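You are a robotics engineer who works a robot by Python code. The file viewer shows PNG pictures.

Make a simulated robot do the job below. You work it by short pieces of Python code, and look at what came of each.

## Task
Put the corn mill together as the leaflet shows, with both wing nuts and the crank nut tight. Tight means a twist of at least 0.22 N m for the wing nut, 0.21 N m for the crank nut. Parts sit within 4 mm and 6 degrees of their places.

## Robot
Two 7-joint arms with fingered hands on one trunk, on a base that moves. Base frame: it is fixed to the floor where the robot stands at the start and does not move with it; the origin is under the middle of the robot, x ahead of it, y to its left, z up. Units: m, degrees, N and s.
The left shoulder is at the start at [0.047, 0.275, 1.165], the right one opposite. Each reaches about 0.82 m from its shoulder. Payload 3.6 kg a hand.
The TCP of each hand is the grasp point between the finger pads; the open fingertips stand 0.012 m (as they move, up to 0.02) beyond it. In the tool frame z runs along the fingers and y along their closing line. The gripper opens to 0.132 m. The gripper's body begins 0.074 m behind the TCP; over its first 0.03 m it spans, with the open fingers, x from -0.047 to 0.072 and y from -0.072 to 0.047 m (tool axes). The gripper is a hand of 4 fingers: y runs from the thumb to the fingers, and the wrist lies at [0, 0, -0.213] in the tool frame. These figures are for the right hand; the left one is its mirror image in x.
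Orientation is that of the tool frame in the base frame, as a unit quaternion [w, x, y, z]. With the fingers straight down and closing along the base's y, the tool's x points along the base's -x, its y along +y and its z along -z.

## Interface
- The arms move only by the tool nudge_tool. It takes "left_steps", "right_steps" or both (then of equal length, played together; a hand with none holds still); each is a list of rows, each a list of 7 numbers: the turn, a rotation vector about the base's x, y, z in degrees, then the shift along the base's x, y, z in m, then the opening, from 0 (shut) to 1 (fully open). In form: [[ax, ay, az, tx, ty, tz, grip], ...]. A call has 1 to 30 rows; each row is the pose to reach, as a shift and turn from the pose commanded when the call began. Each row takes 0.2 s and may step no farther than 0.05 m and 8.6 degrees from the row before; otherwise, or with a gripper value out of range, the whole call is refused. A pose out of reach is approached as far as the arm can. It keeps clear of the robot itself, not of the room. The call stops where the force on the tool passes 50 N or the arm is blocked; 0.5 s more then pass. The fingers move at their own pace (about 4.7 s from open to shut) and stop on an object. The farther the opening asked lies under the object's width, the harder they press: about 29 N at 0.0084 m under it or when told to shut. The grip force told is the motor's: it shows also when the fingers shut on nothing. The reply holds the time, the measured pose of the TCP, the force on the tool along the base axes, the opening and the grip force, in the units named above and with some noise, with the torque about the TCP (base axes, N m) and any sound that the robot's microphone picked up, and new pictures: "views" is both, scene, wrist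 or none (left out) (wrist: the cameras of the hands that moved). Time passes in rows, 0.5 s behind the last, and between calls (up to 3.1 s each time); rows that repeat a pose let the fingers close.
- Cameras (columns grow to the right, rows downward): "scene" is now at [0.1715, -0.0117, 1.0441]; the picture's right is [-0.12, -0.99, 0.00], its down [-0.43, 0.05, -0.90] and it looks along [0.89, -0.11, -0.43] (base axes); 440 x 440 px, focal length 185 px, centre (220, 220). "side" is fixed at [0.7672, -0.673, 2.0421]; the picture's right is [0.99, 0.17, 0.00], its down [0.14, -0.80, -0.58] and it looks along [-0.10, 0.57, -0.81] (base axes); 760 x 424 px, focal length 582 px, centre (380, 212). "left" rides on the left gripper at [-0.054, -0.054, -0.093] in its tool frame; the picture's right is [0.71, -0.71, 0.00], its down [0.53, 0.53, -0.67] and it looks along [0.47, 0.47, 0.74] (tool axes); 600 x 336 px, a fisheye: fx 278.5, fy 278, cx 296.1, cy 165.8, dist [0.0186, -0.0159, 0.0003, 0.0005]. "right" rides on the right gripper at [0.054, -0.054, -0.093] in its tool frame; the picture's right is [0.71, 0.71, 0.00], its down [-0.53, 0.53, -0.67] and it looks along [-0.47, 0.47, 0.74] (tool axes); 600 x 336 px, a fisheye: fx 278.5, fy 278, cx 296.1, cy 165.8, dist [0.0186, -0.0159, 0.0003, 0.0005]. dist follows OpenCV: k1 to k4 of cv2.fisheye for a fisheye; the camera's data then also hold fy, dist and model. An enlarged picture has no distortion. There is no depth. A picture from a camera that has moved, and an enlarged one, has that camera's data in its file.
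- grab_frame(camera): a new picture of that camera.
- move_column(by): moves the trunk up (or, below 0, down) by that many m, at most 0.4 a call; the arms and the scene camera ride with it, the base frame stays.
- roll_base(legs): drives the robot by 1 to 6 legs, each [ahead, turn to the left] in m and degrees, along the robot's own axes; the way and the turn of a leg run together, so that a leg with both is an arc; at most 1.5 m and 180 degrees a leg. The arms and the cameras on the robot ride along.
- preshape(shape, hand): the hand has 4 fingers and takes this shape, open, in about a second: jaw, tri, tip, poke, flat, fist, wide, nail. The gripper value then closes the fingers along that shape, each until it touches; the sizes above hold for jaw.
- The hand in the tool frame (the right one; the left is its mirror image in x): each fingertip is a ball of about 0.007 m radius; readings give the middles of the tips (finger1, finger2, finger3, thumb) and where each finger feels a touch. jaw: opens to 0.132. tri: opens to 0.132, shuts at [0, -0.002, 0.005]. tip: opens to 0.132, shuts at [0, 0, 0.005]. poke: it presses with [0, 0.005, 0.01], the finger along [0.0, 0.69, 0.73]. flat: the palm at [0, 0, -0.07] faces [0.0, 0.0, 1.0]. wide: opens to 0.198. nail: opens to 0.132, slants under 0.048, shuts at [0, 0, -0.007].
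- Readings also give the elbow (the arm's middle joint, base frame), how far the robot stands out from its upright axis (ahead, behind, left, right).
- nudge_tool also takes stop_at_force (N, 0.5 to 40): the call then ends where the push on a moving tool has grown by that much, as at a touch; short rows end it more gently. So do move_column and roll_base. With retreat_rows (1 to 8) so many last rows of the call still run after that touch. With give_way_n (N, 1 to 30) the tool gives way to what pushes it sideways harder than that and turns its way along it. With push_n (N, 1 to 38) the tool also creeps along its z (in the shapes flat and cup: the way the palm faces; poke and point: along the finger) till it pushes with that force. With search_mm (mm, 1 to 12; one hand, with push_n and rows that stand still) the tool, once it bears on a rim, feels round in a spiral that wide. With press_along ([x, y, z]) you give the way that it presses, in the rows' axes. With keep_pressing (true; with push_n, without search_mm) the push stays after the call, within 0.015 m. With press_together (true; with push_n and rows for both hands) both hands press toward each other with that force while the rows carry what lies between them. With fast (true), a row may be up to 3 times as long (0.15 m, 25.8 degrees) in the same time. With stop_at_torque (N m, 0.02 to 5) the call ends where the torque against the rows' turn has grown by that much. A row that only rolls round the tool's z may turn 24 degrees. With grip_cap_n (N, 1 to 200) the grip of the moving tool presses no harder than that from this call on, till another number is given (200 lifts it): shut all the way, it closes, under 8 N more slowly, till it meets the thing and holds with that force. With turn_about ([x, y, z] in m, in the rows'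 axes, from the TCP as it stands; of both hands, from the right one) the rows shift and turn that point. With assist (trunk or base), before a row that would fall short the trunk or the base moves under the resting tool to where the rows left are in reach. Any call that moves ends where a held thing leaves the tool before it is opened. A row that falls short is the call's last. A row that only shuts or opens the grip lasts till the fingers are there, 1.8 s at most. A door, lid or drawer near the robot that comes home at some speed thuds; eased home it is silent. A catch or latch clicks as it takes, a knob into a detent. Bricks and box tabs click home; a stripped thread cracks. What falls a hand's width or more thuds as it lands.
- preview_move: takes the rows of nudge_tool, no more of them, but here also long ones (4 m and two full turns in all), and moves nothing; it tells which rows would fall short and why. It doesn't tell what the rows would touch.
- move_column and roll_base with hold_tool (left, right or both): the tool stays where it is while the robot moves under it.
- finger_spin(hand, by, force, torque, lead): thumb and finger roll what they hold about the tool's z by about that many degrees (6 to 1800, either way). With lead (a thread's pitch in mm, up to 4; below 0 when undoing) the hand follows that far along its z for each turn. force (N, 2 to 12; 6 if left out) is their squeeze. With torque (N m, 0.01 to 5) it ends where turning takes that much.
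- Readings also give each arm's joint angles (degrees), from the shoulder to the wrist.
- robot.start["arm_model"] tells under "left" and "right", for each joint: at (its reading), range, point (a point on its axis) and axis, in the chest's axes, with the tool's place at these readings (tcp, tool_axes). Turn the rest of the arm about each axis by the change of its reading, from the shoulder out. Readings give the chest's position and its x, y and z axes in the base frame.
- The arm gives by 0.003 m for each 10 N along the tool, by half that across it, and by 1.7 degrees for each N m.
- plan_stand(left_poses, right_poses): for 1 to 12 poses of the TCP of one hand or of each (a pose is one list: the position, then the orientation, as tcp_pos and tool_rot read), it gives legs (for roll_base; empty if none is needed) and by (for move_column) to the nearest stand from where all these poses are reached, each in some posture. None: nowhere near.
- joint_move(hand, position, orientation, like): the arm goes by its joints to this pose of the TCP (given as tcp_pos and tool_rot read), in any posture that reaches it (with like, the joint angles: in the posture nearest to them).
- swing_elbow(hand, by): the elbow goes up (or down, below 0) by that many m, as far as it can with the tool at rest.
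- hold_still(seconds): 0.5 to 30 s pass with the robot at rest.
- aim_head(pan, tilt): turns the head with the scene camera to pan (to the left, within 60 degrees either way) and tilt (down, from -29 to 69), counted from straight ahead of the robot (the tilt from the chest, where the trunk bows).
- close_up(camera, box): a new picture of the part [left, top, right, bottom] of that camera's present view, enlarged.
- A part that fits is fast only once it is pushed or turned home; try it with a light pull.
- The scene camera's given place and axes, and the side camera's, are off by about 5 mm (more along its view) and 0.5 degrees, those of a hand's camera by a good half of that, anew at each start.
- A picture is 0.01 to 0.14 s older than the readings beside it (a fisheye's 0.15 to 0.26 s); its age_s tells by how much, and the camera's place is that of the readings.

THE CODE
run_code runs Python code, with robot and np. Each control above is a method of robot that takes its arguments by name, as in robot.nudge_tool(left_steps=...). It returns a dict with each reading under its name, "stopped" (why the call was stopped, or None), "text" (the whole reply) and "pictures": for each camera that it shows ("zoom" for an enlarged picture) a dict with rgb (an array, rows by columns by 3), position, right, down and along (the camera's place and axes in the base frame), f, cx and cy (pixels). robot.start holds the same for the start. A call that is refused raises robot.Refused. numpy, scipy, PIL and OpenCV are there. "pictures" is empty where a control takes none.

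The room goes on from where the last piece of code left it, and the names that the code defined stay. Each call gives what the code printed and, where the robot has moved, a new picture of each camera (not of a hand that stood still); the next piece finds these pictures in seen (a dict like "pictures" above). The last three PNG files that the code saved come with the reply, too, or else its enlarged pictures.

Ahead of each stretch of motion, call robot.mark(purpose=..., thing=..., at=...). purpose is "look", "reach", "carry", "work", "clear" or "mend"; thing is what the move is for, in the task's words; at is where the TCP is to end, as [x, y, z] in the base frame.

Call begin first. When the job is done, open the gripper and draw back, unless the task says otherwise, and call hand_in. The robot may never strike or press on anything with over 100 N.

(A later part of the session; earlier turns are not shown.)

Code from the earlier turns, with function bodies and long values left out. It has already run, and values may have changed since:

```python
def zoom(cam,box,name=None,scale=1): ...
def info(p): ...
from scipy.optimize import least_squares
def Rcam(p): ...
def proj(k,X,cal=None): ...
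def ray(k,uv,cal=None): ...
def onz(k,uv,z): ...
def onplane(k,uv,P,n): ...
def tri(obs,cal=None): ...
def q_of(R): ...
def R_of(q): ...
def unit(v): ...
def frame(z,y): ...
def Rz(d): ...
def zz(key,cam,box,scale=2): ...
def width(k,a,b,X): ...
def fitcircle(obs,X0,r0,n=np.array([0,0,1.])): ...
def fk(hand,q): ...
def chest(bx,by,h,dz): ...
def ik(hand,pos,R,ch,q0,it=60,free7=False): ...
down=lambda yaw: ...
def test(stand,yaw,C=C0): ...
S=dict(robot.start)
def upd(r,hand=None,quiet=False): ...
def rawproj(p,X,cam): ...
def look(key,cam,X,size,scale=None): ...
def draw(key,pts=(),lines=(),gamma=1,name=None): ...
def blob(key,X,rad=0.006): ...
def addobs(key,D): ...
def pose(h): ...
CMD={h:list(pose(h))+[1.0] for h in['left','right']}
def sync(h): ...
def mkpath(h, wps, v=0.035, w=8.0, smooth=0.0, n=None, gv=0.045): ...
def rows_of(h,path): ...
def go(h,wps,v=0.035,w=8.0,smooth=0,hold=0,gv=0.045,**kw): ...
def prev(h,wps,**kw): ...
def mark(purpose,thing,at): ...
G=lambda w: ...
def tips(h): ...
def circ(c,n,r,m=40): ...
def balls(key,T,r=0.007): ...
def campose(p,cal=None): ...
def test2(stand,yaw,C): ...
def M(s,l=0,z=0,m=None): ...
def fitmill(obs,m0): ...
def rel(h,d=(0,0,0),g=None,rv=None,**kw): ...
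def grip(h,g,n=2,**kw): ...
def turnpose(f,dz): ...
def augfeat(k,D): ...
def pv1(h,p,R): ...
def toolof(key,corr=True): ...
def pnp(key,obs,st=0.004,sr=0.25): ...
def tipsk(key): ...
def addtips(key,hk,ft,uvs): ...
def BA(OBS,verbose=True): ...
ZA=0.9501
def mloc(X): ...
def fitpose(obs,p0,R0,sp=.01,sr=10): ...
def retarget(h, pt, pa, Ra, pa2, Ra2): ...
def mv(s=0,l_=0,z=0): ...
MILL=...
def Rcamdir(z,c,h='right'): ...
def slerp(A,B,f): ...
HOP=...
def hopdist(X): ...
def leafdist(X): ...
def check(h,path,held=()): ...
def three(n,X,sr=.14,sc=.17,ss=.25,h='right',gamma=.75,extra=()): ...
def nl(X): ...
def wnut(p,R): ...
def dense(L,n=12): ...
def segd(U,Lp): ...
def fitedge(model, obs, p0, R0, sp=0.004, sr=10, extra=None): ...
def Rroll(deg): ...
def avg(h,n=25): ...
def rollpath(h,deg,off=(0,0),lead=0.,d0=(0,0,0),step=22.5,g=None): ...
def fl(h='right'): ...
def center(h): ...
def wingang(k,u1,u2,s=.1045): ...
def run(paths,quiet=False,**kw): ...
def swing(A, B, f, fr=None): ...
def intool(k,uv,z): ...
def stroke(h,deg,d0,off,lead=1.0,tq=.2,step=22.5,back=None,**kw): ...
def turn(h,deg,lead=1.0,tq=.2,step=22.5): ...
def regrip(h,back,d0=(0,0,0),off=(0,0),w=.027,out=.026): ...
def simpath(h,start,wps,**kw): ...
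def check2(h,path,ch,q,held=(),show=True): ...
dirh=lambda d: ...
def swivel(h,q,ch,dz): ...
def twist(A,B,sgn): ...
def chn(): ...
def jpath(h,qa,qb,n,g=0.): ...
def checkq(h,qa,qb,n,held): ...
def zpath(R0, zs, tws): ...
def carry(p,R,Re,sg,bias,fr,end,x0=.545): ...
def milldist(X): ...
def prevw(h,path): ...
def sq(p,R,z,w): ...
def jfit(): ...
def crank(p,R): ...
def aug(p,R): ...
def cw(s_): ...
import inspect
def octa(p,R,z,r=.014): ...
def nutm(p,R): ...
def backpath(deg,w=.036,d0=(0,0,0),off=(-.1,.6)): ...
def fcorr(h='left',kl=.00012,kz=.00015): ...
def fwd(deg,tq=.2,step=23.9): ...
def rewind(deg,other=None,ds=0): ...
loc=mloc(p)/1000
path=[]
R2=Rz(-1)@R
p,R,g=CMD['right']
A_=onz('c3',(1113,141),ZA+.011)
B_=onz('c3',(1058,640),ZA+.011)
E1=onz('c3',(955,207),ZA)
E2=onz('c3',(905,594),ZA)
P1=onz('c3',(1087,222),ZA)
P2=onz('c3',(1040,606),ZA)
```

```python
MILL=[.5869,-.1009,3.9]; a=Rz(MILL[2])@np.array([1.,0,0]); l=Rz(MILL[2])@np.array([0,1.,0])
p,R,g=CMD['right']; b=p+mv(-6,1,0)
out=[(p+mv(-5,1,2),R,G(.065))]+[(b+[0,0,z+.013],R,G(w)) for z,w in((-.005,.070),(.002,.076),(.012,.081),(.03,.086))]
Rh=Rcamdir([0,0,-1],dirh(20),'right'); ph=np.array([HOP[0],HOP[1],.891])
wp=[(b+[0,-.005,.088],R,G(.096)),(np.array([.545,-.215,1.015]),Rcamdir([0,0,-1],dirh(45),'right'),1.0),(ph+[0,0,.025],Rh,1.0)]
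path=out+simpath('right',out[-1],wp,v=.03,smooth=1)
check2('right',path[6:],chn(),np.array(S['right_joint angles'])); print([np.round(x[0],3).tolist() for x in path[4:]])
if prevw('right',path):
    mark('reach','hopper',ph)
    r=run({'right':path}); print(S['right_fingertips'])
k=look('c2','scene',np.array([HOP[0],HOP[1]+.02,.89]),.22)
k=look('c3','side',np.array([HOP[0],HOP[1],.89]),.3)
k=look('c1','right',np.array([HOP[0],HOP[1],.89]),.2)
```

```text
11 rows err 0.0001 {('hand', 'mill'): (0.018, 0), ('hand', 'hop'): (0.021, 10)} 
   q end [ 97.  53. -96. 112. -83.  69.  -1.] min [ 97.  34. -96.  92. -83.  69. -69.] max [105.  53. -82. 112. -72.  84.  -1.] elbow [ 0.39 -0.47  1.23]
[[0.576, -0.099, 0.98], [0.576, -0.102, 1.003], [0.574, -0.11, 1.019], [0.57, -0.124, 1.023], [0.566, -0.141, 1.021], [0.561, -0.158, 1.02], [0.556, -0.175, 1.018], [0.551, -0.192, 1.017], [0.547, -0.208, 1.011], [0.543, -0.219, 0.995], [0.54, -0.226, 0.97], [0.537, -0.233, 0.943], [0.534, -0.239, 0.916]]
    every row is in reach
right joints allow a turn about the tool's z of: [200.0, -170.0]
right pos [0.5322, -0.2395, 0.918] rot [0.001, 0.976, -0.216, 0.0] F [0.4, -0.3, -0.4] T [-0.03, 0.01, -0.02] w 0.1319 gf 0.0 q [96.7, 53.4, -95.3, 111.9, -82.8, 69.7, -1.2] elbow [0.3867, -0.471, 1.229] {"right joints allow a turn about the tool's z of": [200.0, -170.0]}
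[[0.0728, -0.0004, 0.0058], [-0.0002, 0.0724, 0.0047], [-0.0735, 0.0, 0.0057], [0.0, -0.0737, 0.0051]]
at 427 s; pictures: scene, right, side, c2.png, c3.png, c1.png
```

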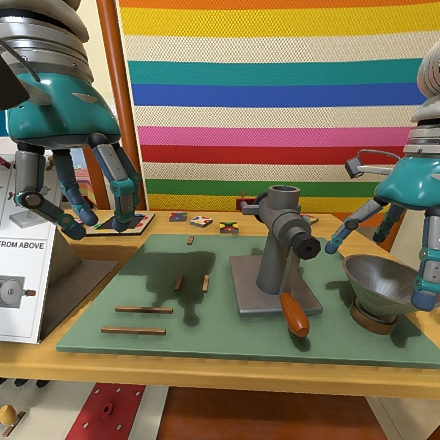

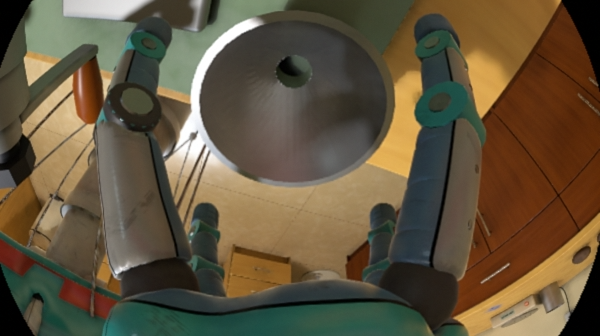

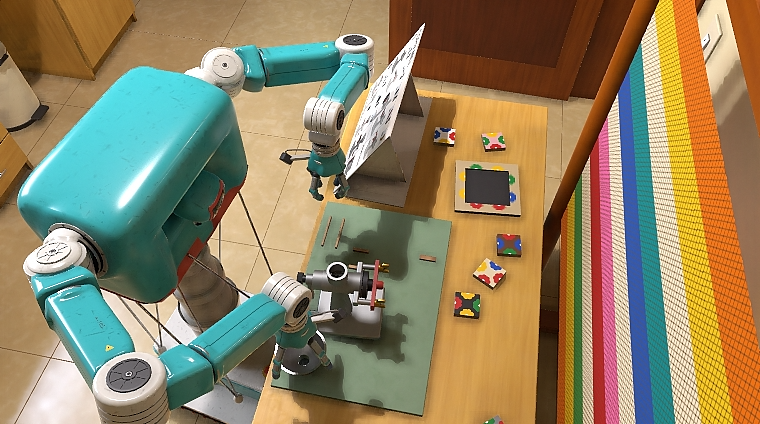

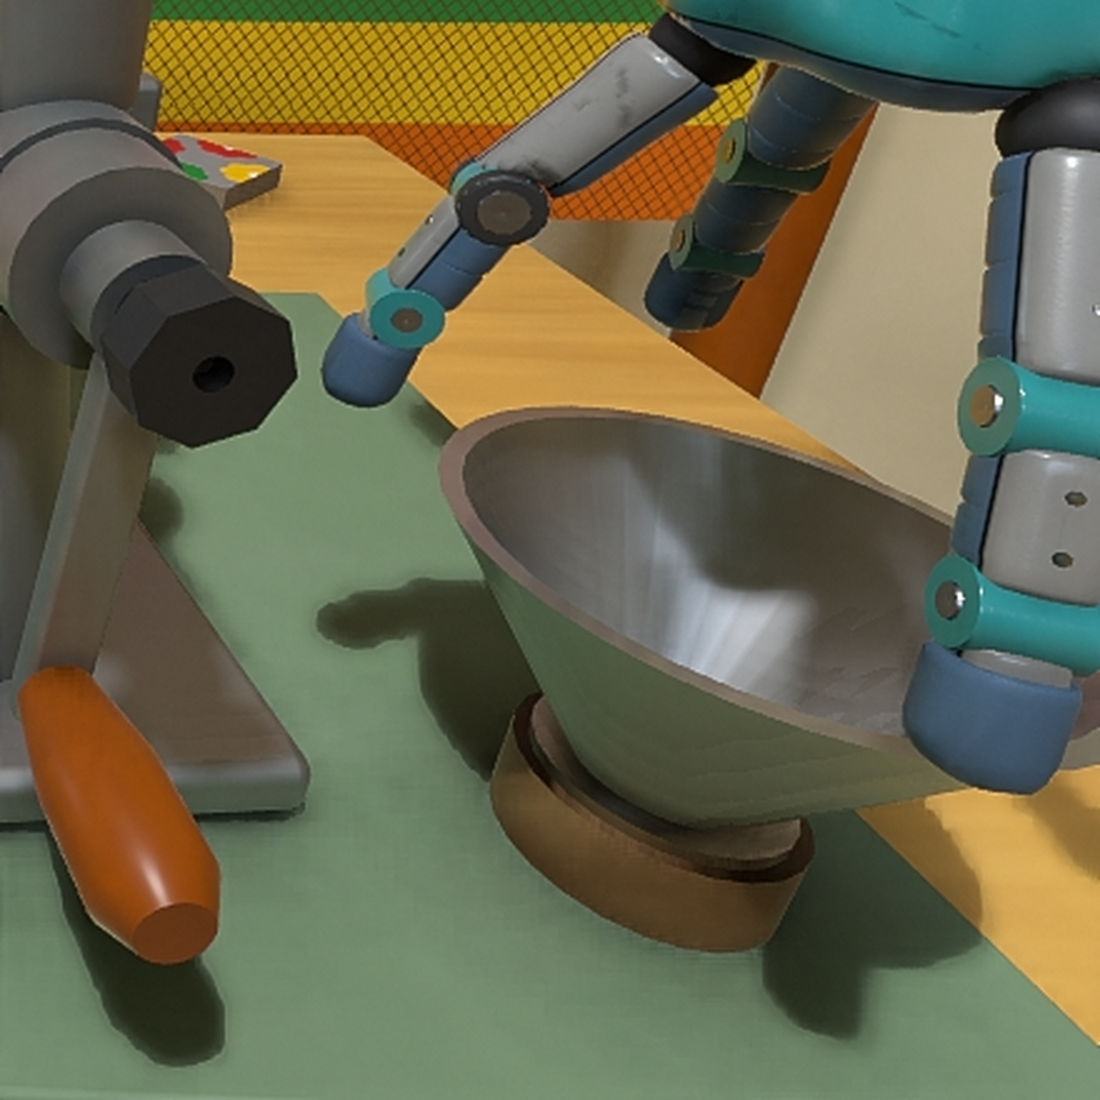

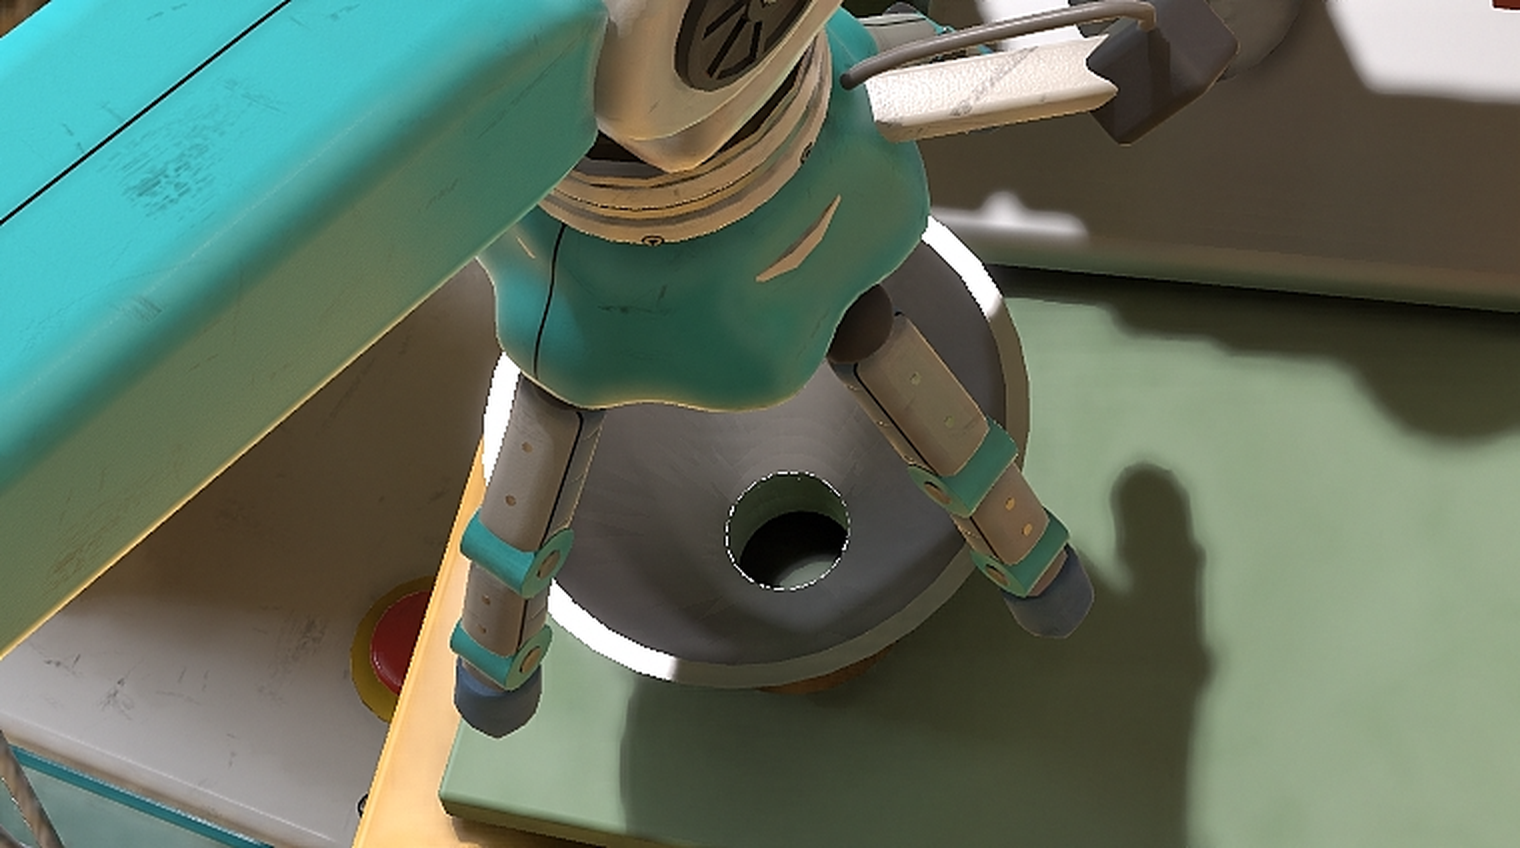

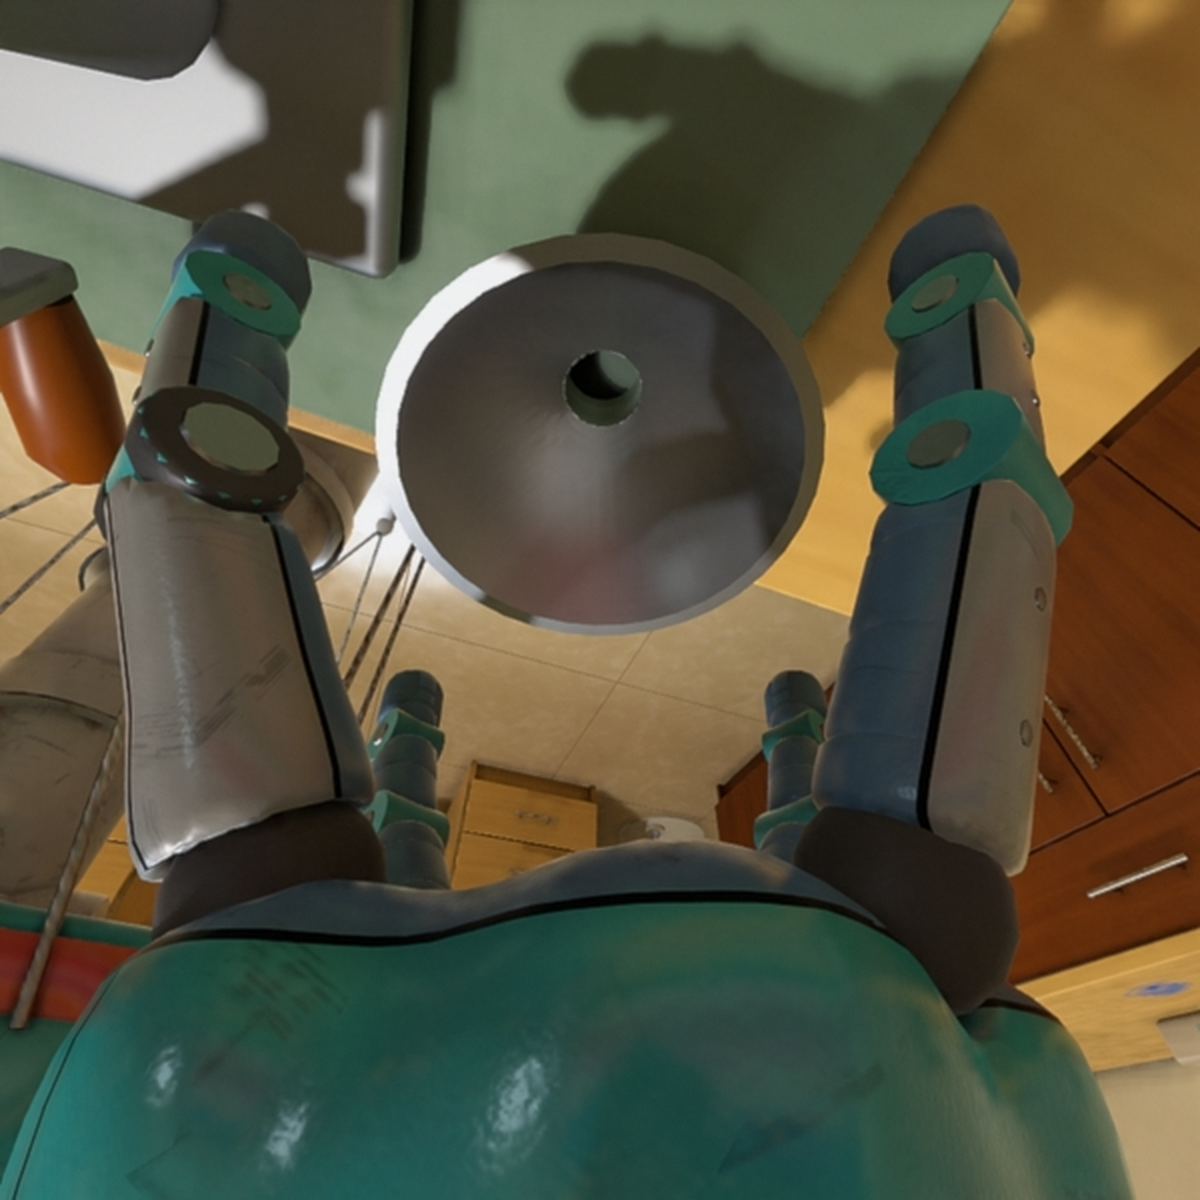

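```python
def fitcirc(obs,c0,r0,fixr=False,tilt=False):
    def f(x):
        c=np.array(c0)+x[:3]; n=unit([x[4],x[5],1]); r=r0+x[3]
        return np.r_[[(np.linalg.norm(onplane(k,u,c,n)-c)-r)*1000 for k,U in obs.items() for u in U],x[3]*(1e5 if fixr else 1),x[4:]*(1 if tilt else 1e4),x[:3]*10]
    s=least_squares(f,np.zeros(6),x_scale=.001); print('res',np.round(s.fun[:-6],1)); return np.array(c0)+s.x[:3],r0+s.x[3],unit([s.x[4],s.x[5],1])
U1=[(600,233),(376,430),(825,430),(600,635),(505,251),(455,591),(802,340)]
c1_,r1,_=fitcirc({'c1':U1},HOP[:3],.0536,True); pt,Rt_=toolof('c1'); print(c1_,pt,(c1_-pt)*1000)
c2_,r2,_=fitcirc({'c2':[(439,465),(560,405),(900,755),(700,700),(850,467)],'c3':[(482,440),(1030,400),(730,688),(930,215),(552,618)]},HOP[:3],.0536); print(c2_,r2)
T=np.array([CMD['right'][0]+CMD['right'][1]@np.array(t) for t in S['right_fingertips']])
for k in('c2','c3'): draw(k,lines=balls(k,T,.0075)+[circ(c2_,[0,0,1],r2)])
draw('c1',lines=balls('c1',tipsk('c1'),.0075)+[circ(c1_,[0,0,1],.0536)])
```

```text
res [-0.1 -0.4 -0.2 -0.6 -0.1  0.9  0.5]
[ 0.5302 -0.2397  0.8875] [ 0.5315 -0.2397  0.9179] [ -1.3369   0.0289 -30.445 ]
res [-0.4  0.2 -1.2  2.2  0.8 -0.5 -0.3 -0.1 -0.6 -0.1]
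[ 0.5328 -0.2383  0.8899] 0.0540888439223373
at 427 s; pictures: c2.png, c3.png, c1.png
```

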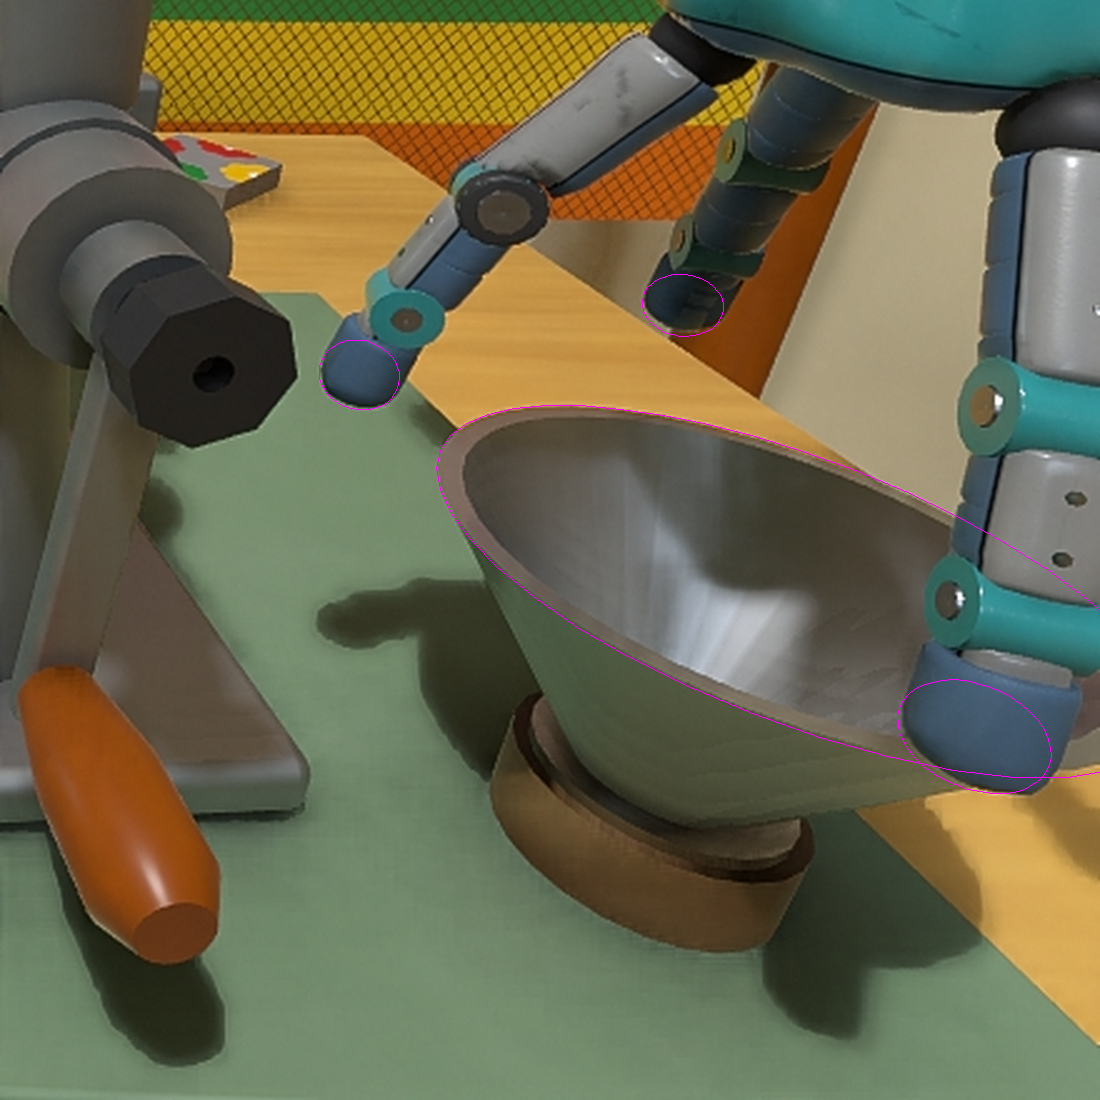

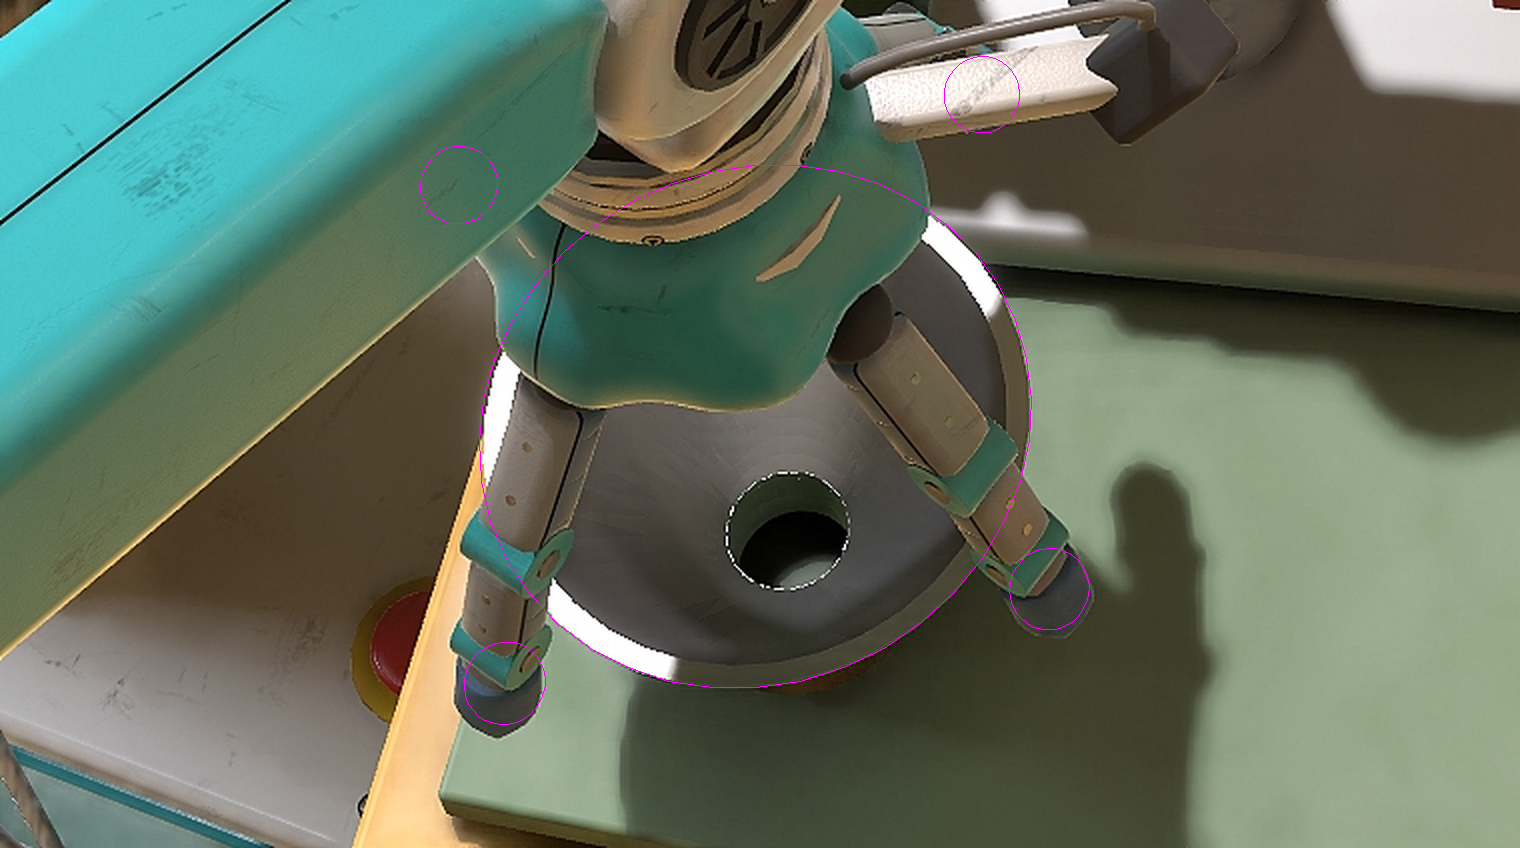

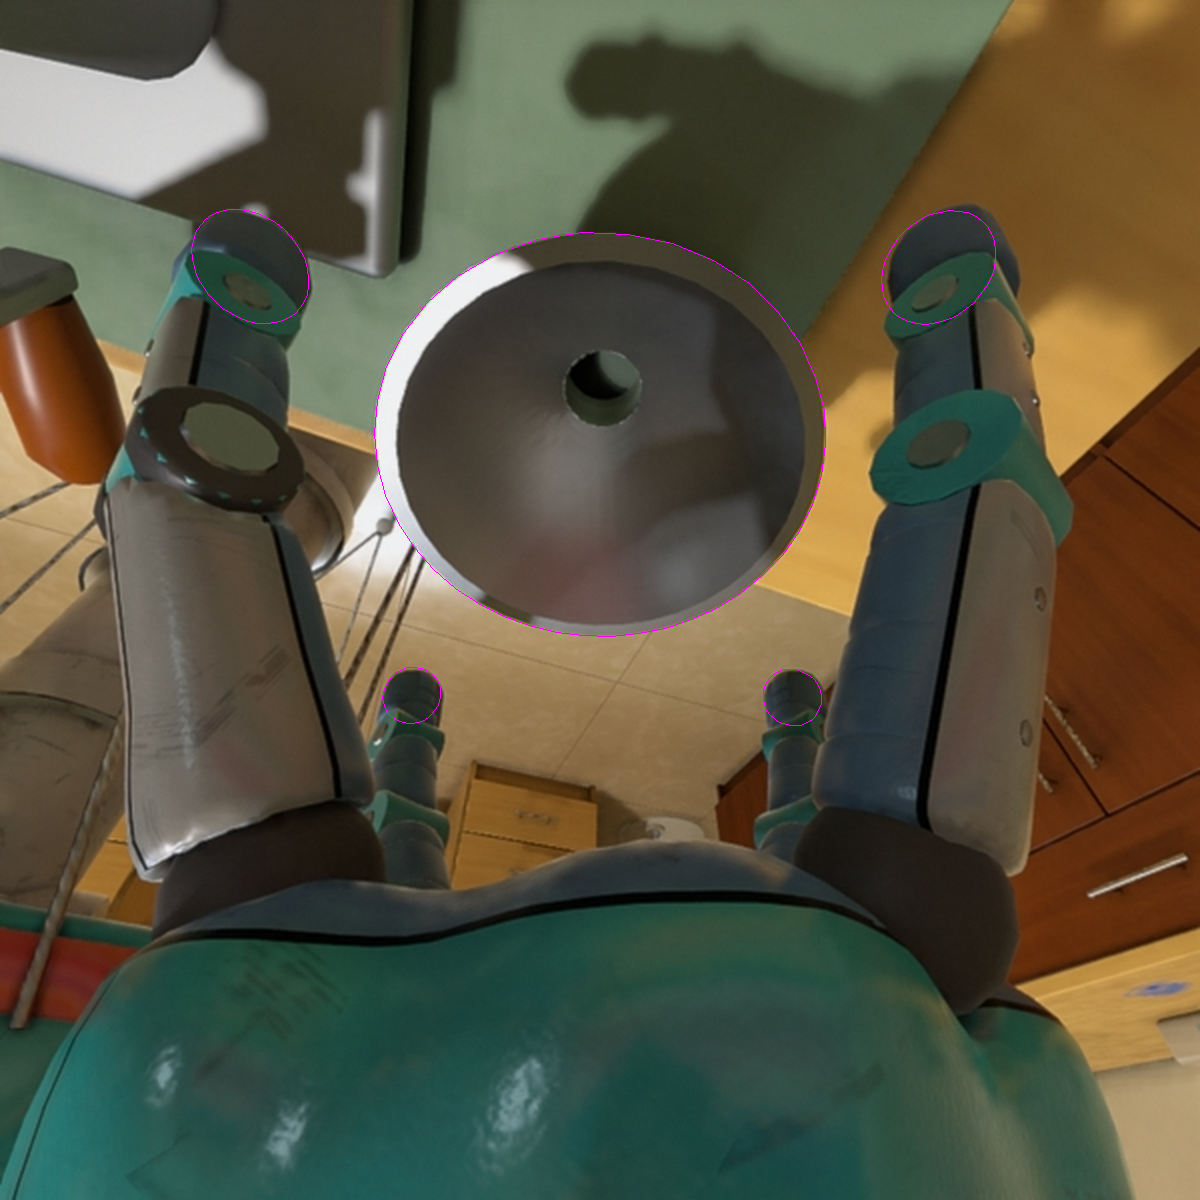

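```python
p,R,g=CMD['right']; tgt=p+[-.0007,.0005,-.0275]
mark('reach','hopper',tgt)
r=go('right',[(tgt,R,G(.121))],v=.01,quiet=True)
r=grip('right',0,2,grip_cap_n=16); fl('right')
k=look('c2','scene',M(0,0,.03),.14)
k=look('c3','side',M(0,0,.03),.2)
k=look('c1','scene',np.array([HOP[0],HOP[1]+.02,.89]),.22)
```

```text
right joints allow a turn about the tool's z of: [170.0, -170.0]
right pos [0.5322, -0.2391, 0.8898] rot [0.001, 0.977, -0.215, -0.001] F [0.2, -0.5, -0.1] T [0.01, -0.02, 0.0] w 0.0948 gf 15.9 q [93.9, 51.7, -96.7, 111.4, -86.3, 67.6, 0.0] elbow [0.3914, -0.4688, 1.2119] {'right_mean force': [-0.19, 0.04, -0.06], 'right_touch': [[0.0525, -0.0004, -0.0034], [0.0, 0.0534, -0.003], [-0.0524, -0.0002, -0.0017], [0.0005, -0.0512, -0.0022]], "right joints allow a turn about the tool's z of": [170.0, -170.0]}
tips [[0.0529, 0.0002, 0.0052], [-0.0001, 0.0546, 0.0043], [-0.0522, -0.0007, 0.0057], [0.0001, -0.0538, 0.0058]]
F(s,l,z) [ 0.2 -0.5 -0.1] T [ 0.01 -0.02  0.  ] tips [[0.0529, 0.0002, 0.0052], [-0.0001, 0.0546, 0.0043], [-0.0522, -0.0007, 0.0057], [0.0001, -0.0538, 0.0058]]
at 430 s; pictures: scene, right, side, c2.png, c3.png, c1.png
```

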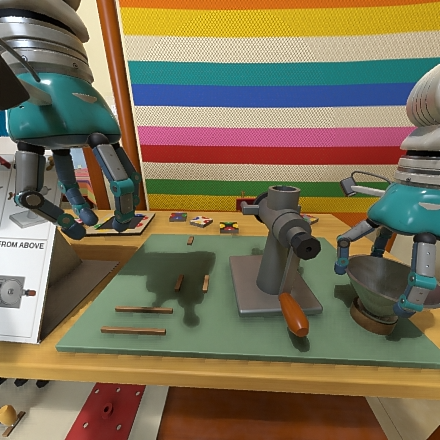

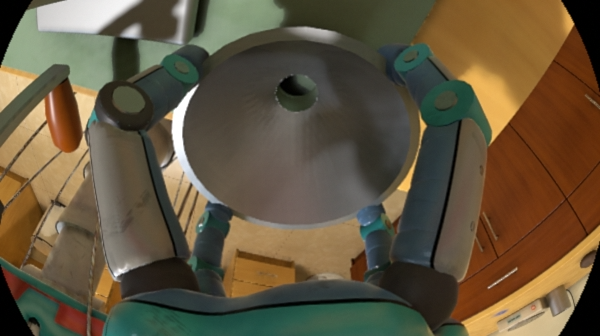

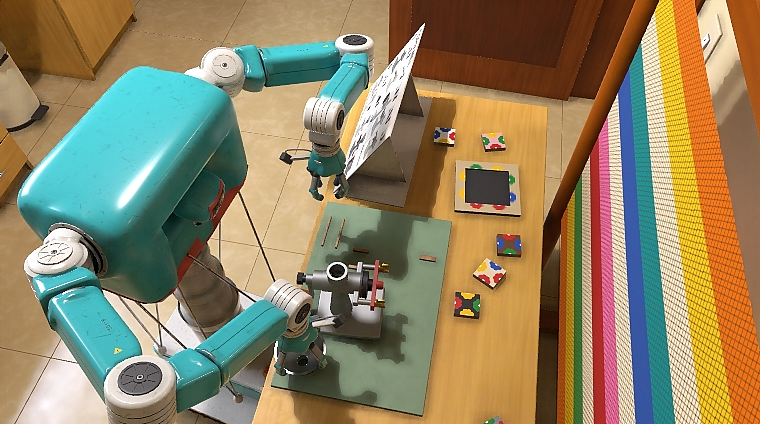

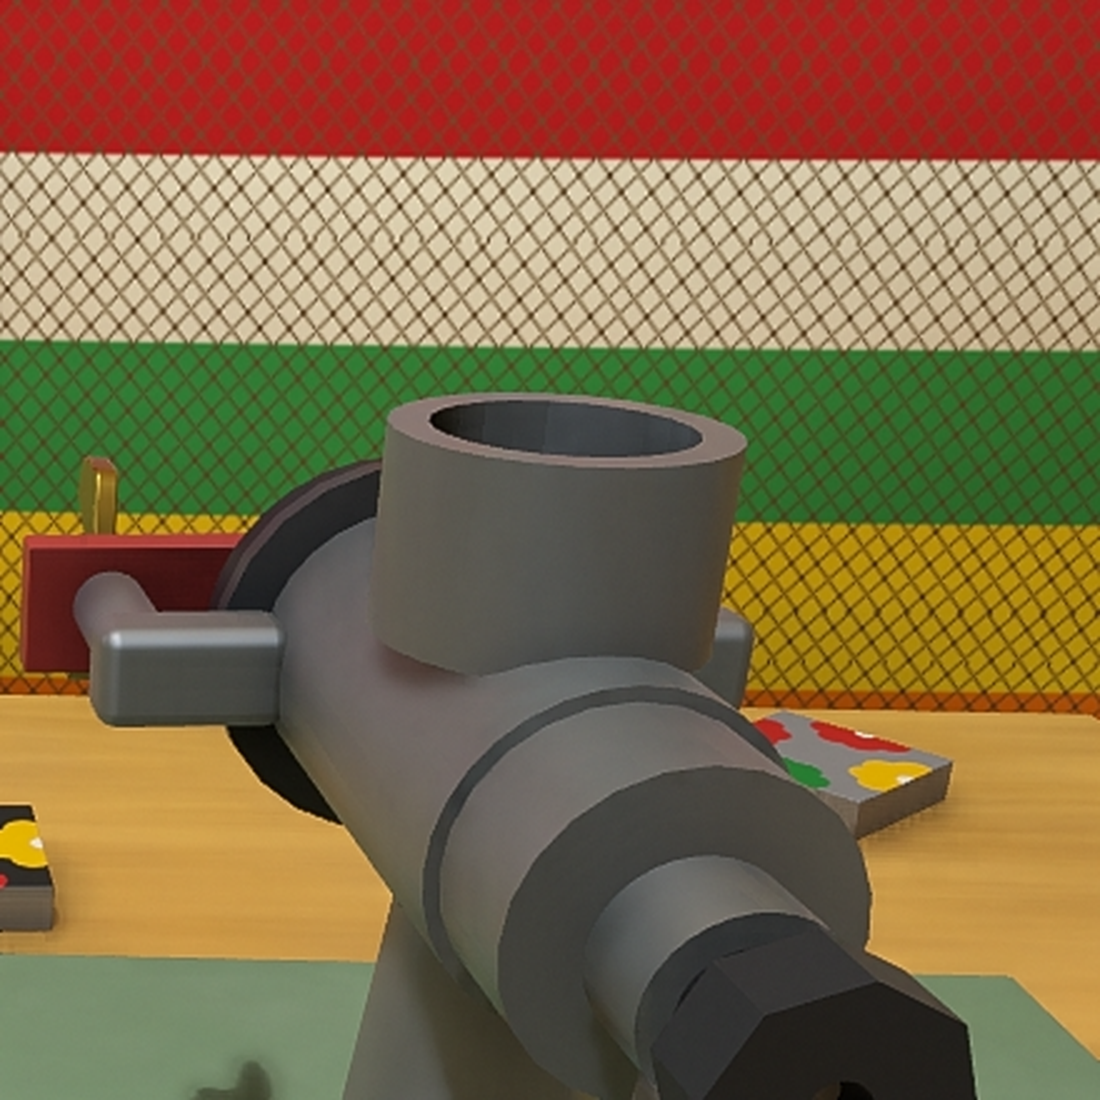

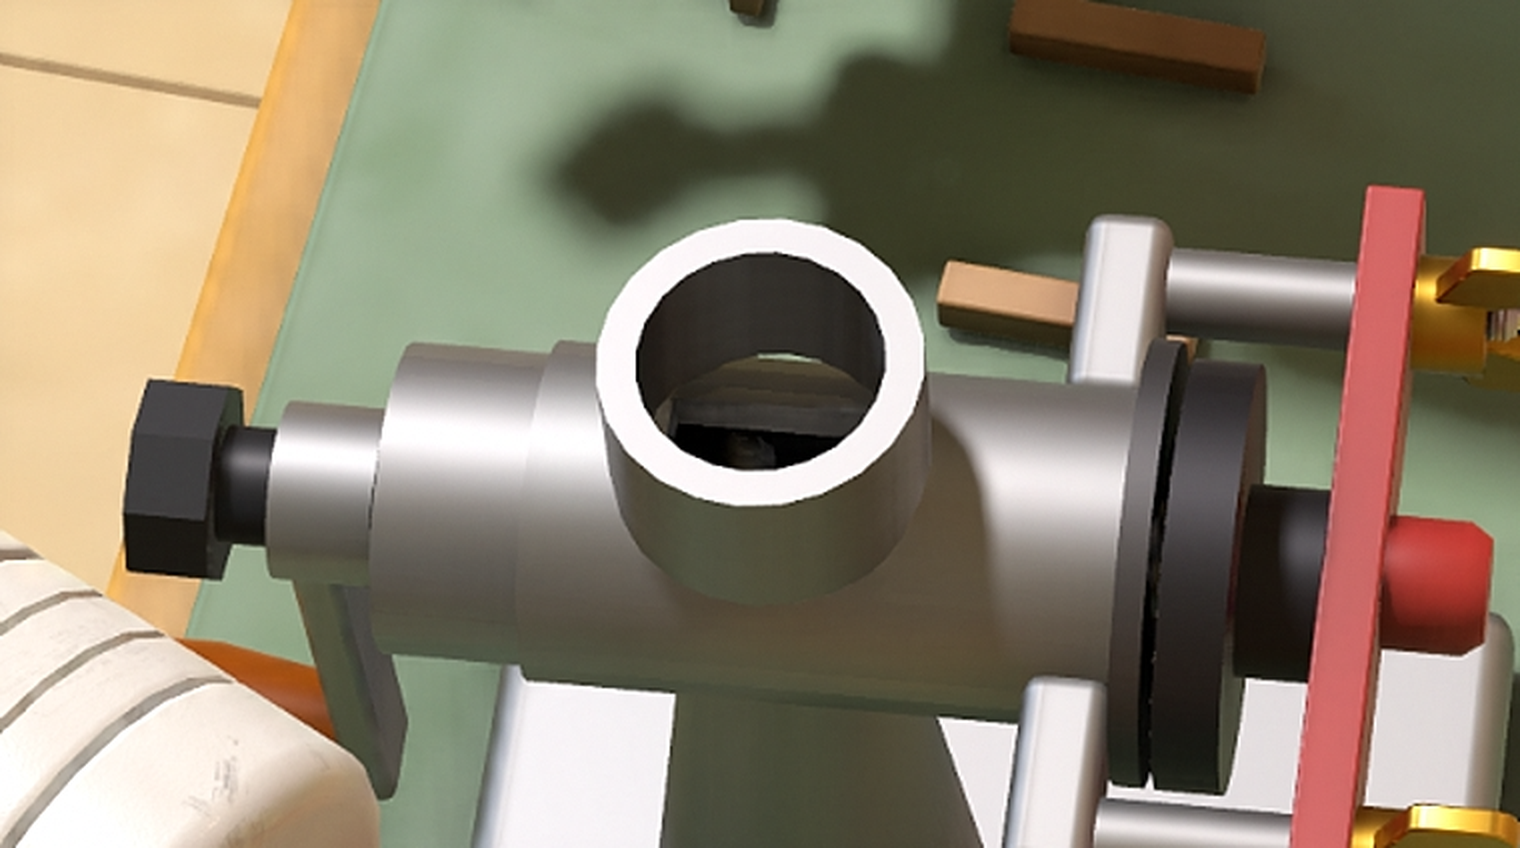

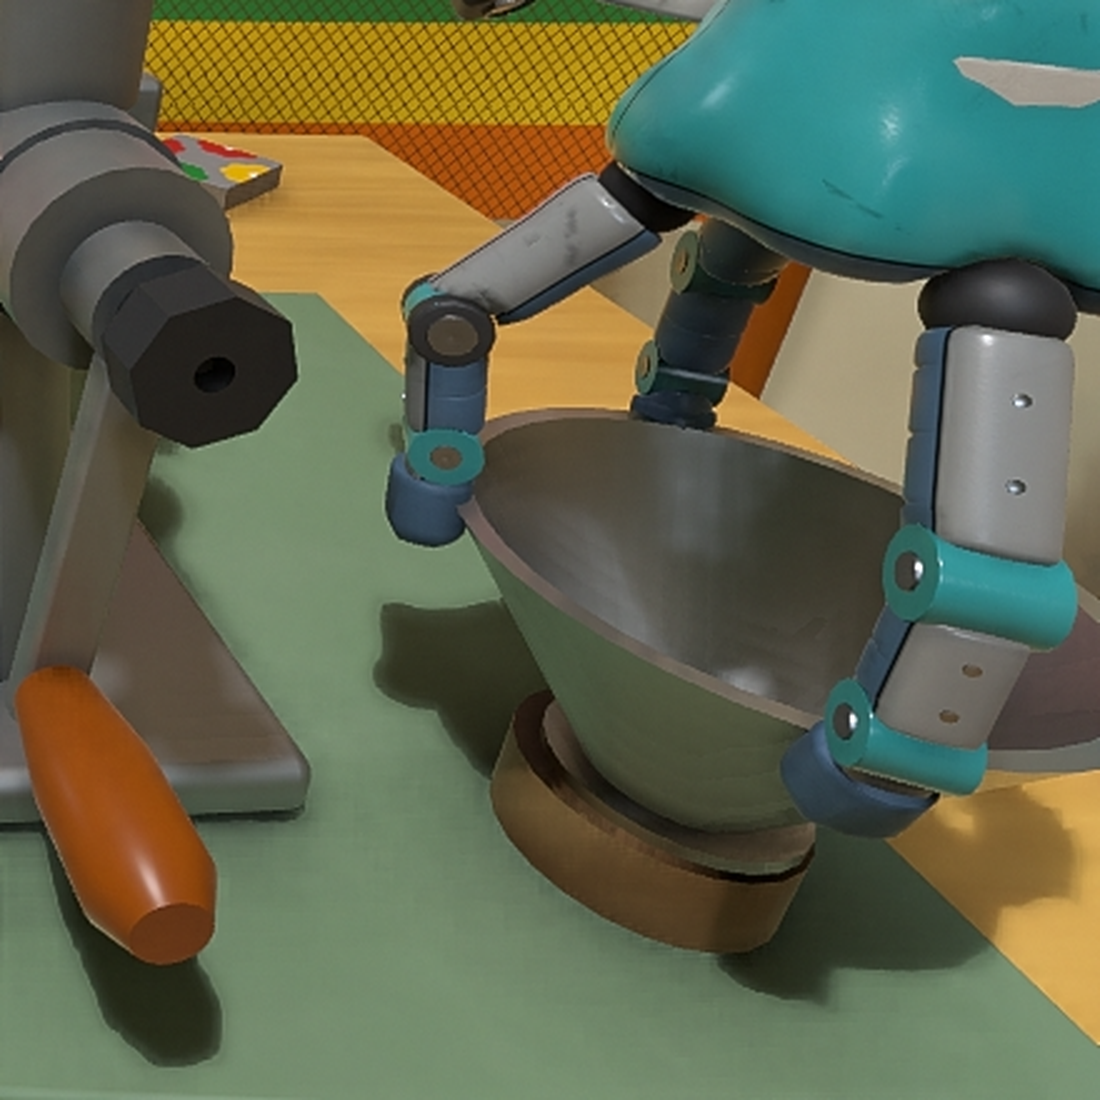

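```python
NK,e=tri({'c3':(761,361),'c2':(566,427)}); print(NK,e,onz('c3',(761,361),.9956))
p,R,g=CMD['right']; top=np.array([NK[0],NK[1],1.084])
path=[(p+[0,0,.008],R,0),(p+[0,0,.022],R,0)]
path+=simpath('right',path[-1],[(p+[.003,.01,.13],R,0),(np.array([.565,-.16,1.097]),R,0),(top+[0,0,.008],R,0),(top,R,0)],v=.028,smooth=2)
check2('right',path,chn(),np.array(S['right_joint angles']),held=[((0,0,.066),.021),((0,0,.03),.04)])
print([mloc(x[0]-[0,0,.08]).tolist() for x in path[-7:]])
if prevw('right',path):
    mark('carry','hopper',top-[0,0,.028])
    r=run({'right':path}); fl('right')
k=look('c2','scene',NK+[0,0,.03],.16)
k=look('c3','side',NK+[0,0,.04],.26)
k=look('c1','right',NK+[0,0,.05],.16)
```

```text
[ 0.5873 -0.1009  0.9958] [0.1, 0.1] [ 0.5873 -0.1008  0.9956]
13 rows err 0.0001 {('held', 'mill'): (0.001, 12), ('held', 'hop'): (-0.04, 0), ('held', 'mat'): (0.0, 0), ('hand', 'hop'): (0.002, 0)} 
   q end [115.  32. -85.  83. -64.  87.  -4.] min [ 94.  32. -96.  83. -86.  68.  -4.] max [115.  55. -85. 112. -63.  87.  -0.] elbow [ 0.43 -0.34  1.3 ]
[[-51.6, -108.8, 3.9], [-44.2, -94.1, 23.6], [-36.1, -77.7, 41.7], [-27.3, -59.7, 55.6], [-17.8, -39.6, 61.8], [-8.3, -19.1, 60.2], [0.4, -0.1, 53.9]]
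    every row is in reach
right joints allow a turn about the tool's z of: [210.0, -170.0]
right pos [0.5878, -0.1039, 1.0887] rot [0.001, 0.977, -0.215, -0.001] F [-0.1, 0.2, -1.2] T [0.01, -0.01, -0.01] w 0.0892 gf 16.5 q [115.1, 32.5, -84.9, 82.6, -63.2, 87.3, -4.4] elbow [0.4258, -0.3433, 1.3035] {'right_touch': [[0.051, -0.0001, -0.0053], [-0.0002, 0.0542, -0.0127], [-0.0476, -0.0011, -0.002], [-0.0005, -0.0484, -0.002]], "right joints allow a turn about the tool's z of": [210.0, -170.0]}
F(s,l,z) [-0.1  0.2 -1.2] T [ 0.01 -0.01 -0.01] tips [[0.051, -0.0005, 0.0058], [-0.0006, 0.0501, 0.0049], [-0.0488, -0.0003, 0.006], [0.0004, -0.0518, 0.0048]]
at 433 s; pictures: scene, right, side, c2.png, c3.png, c1.png
```

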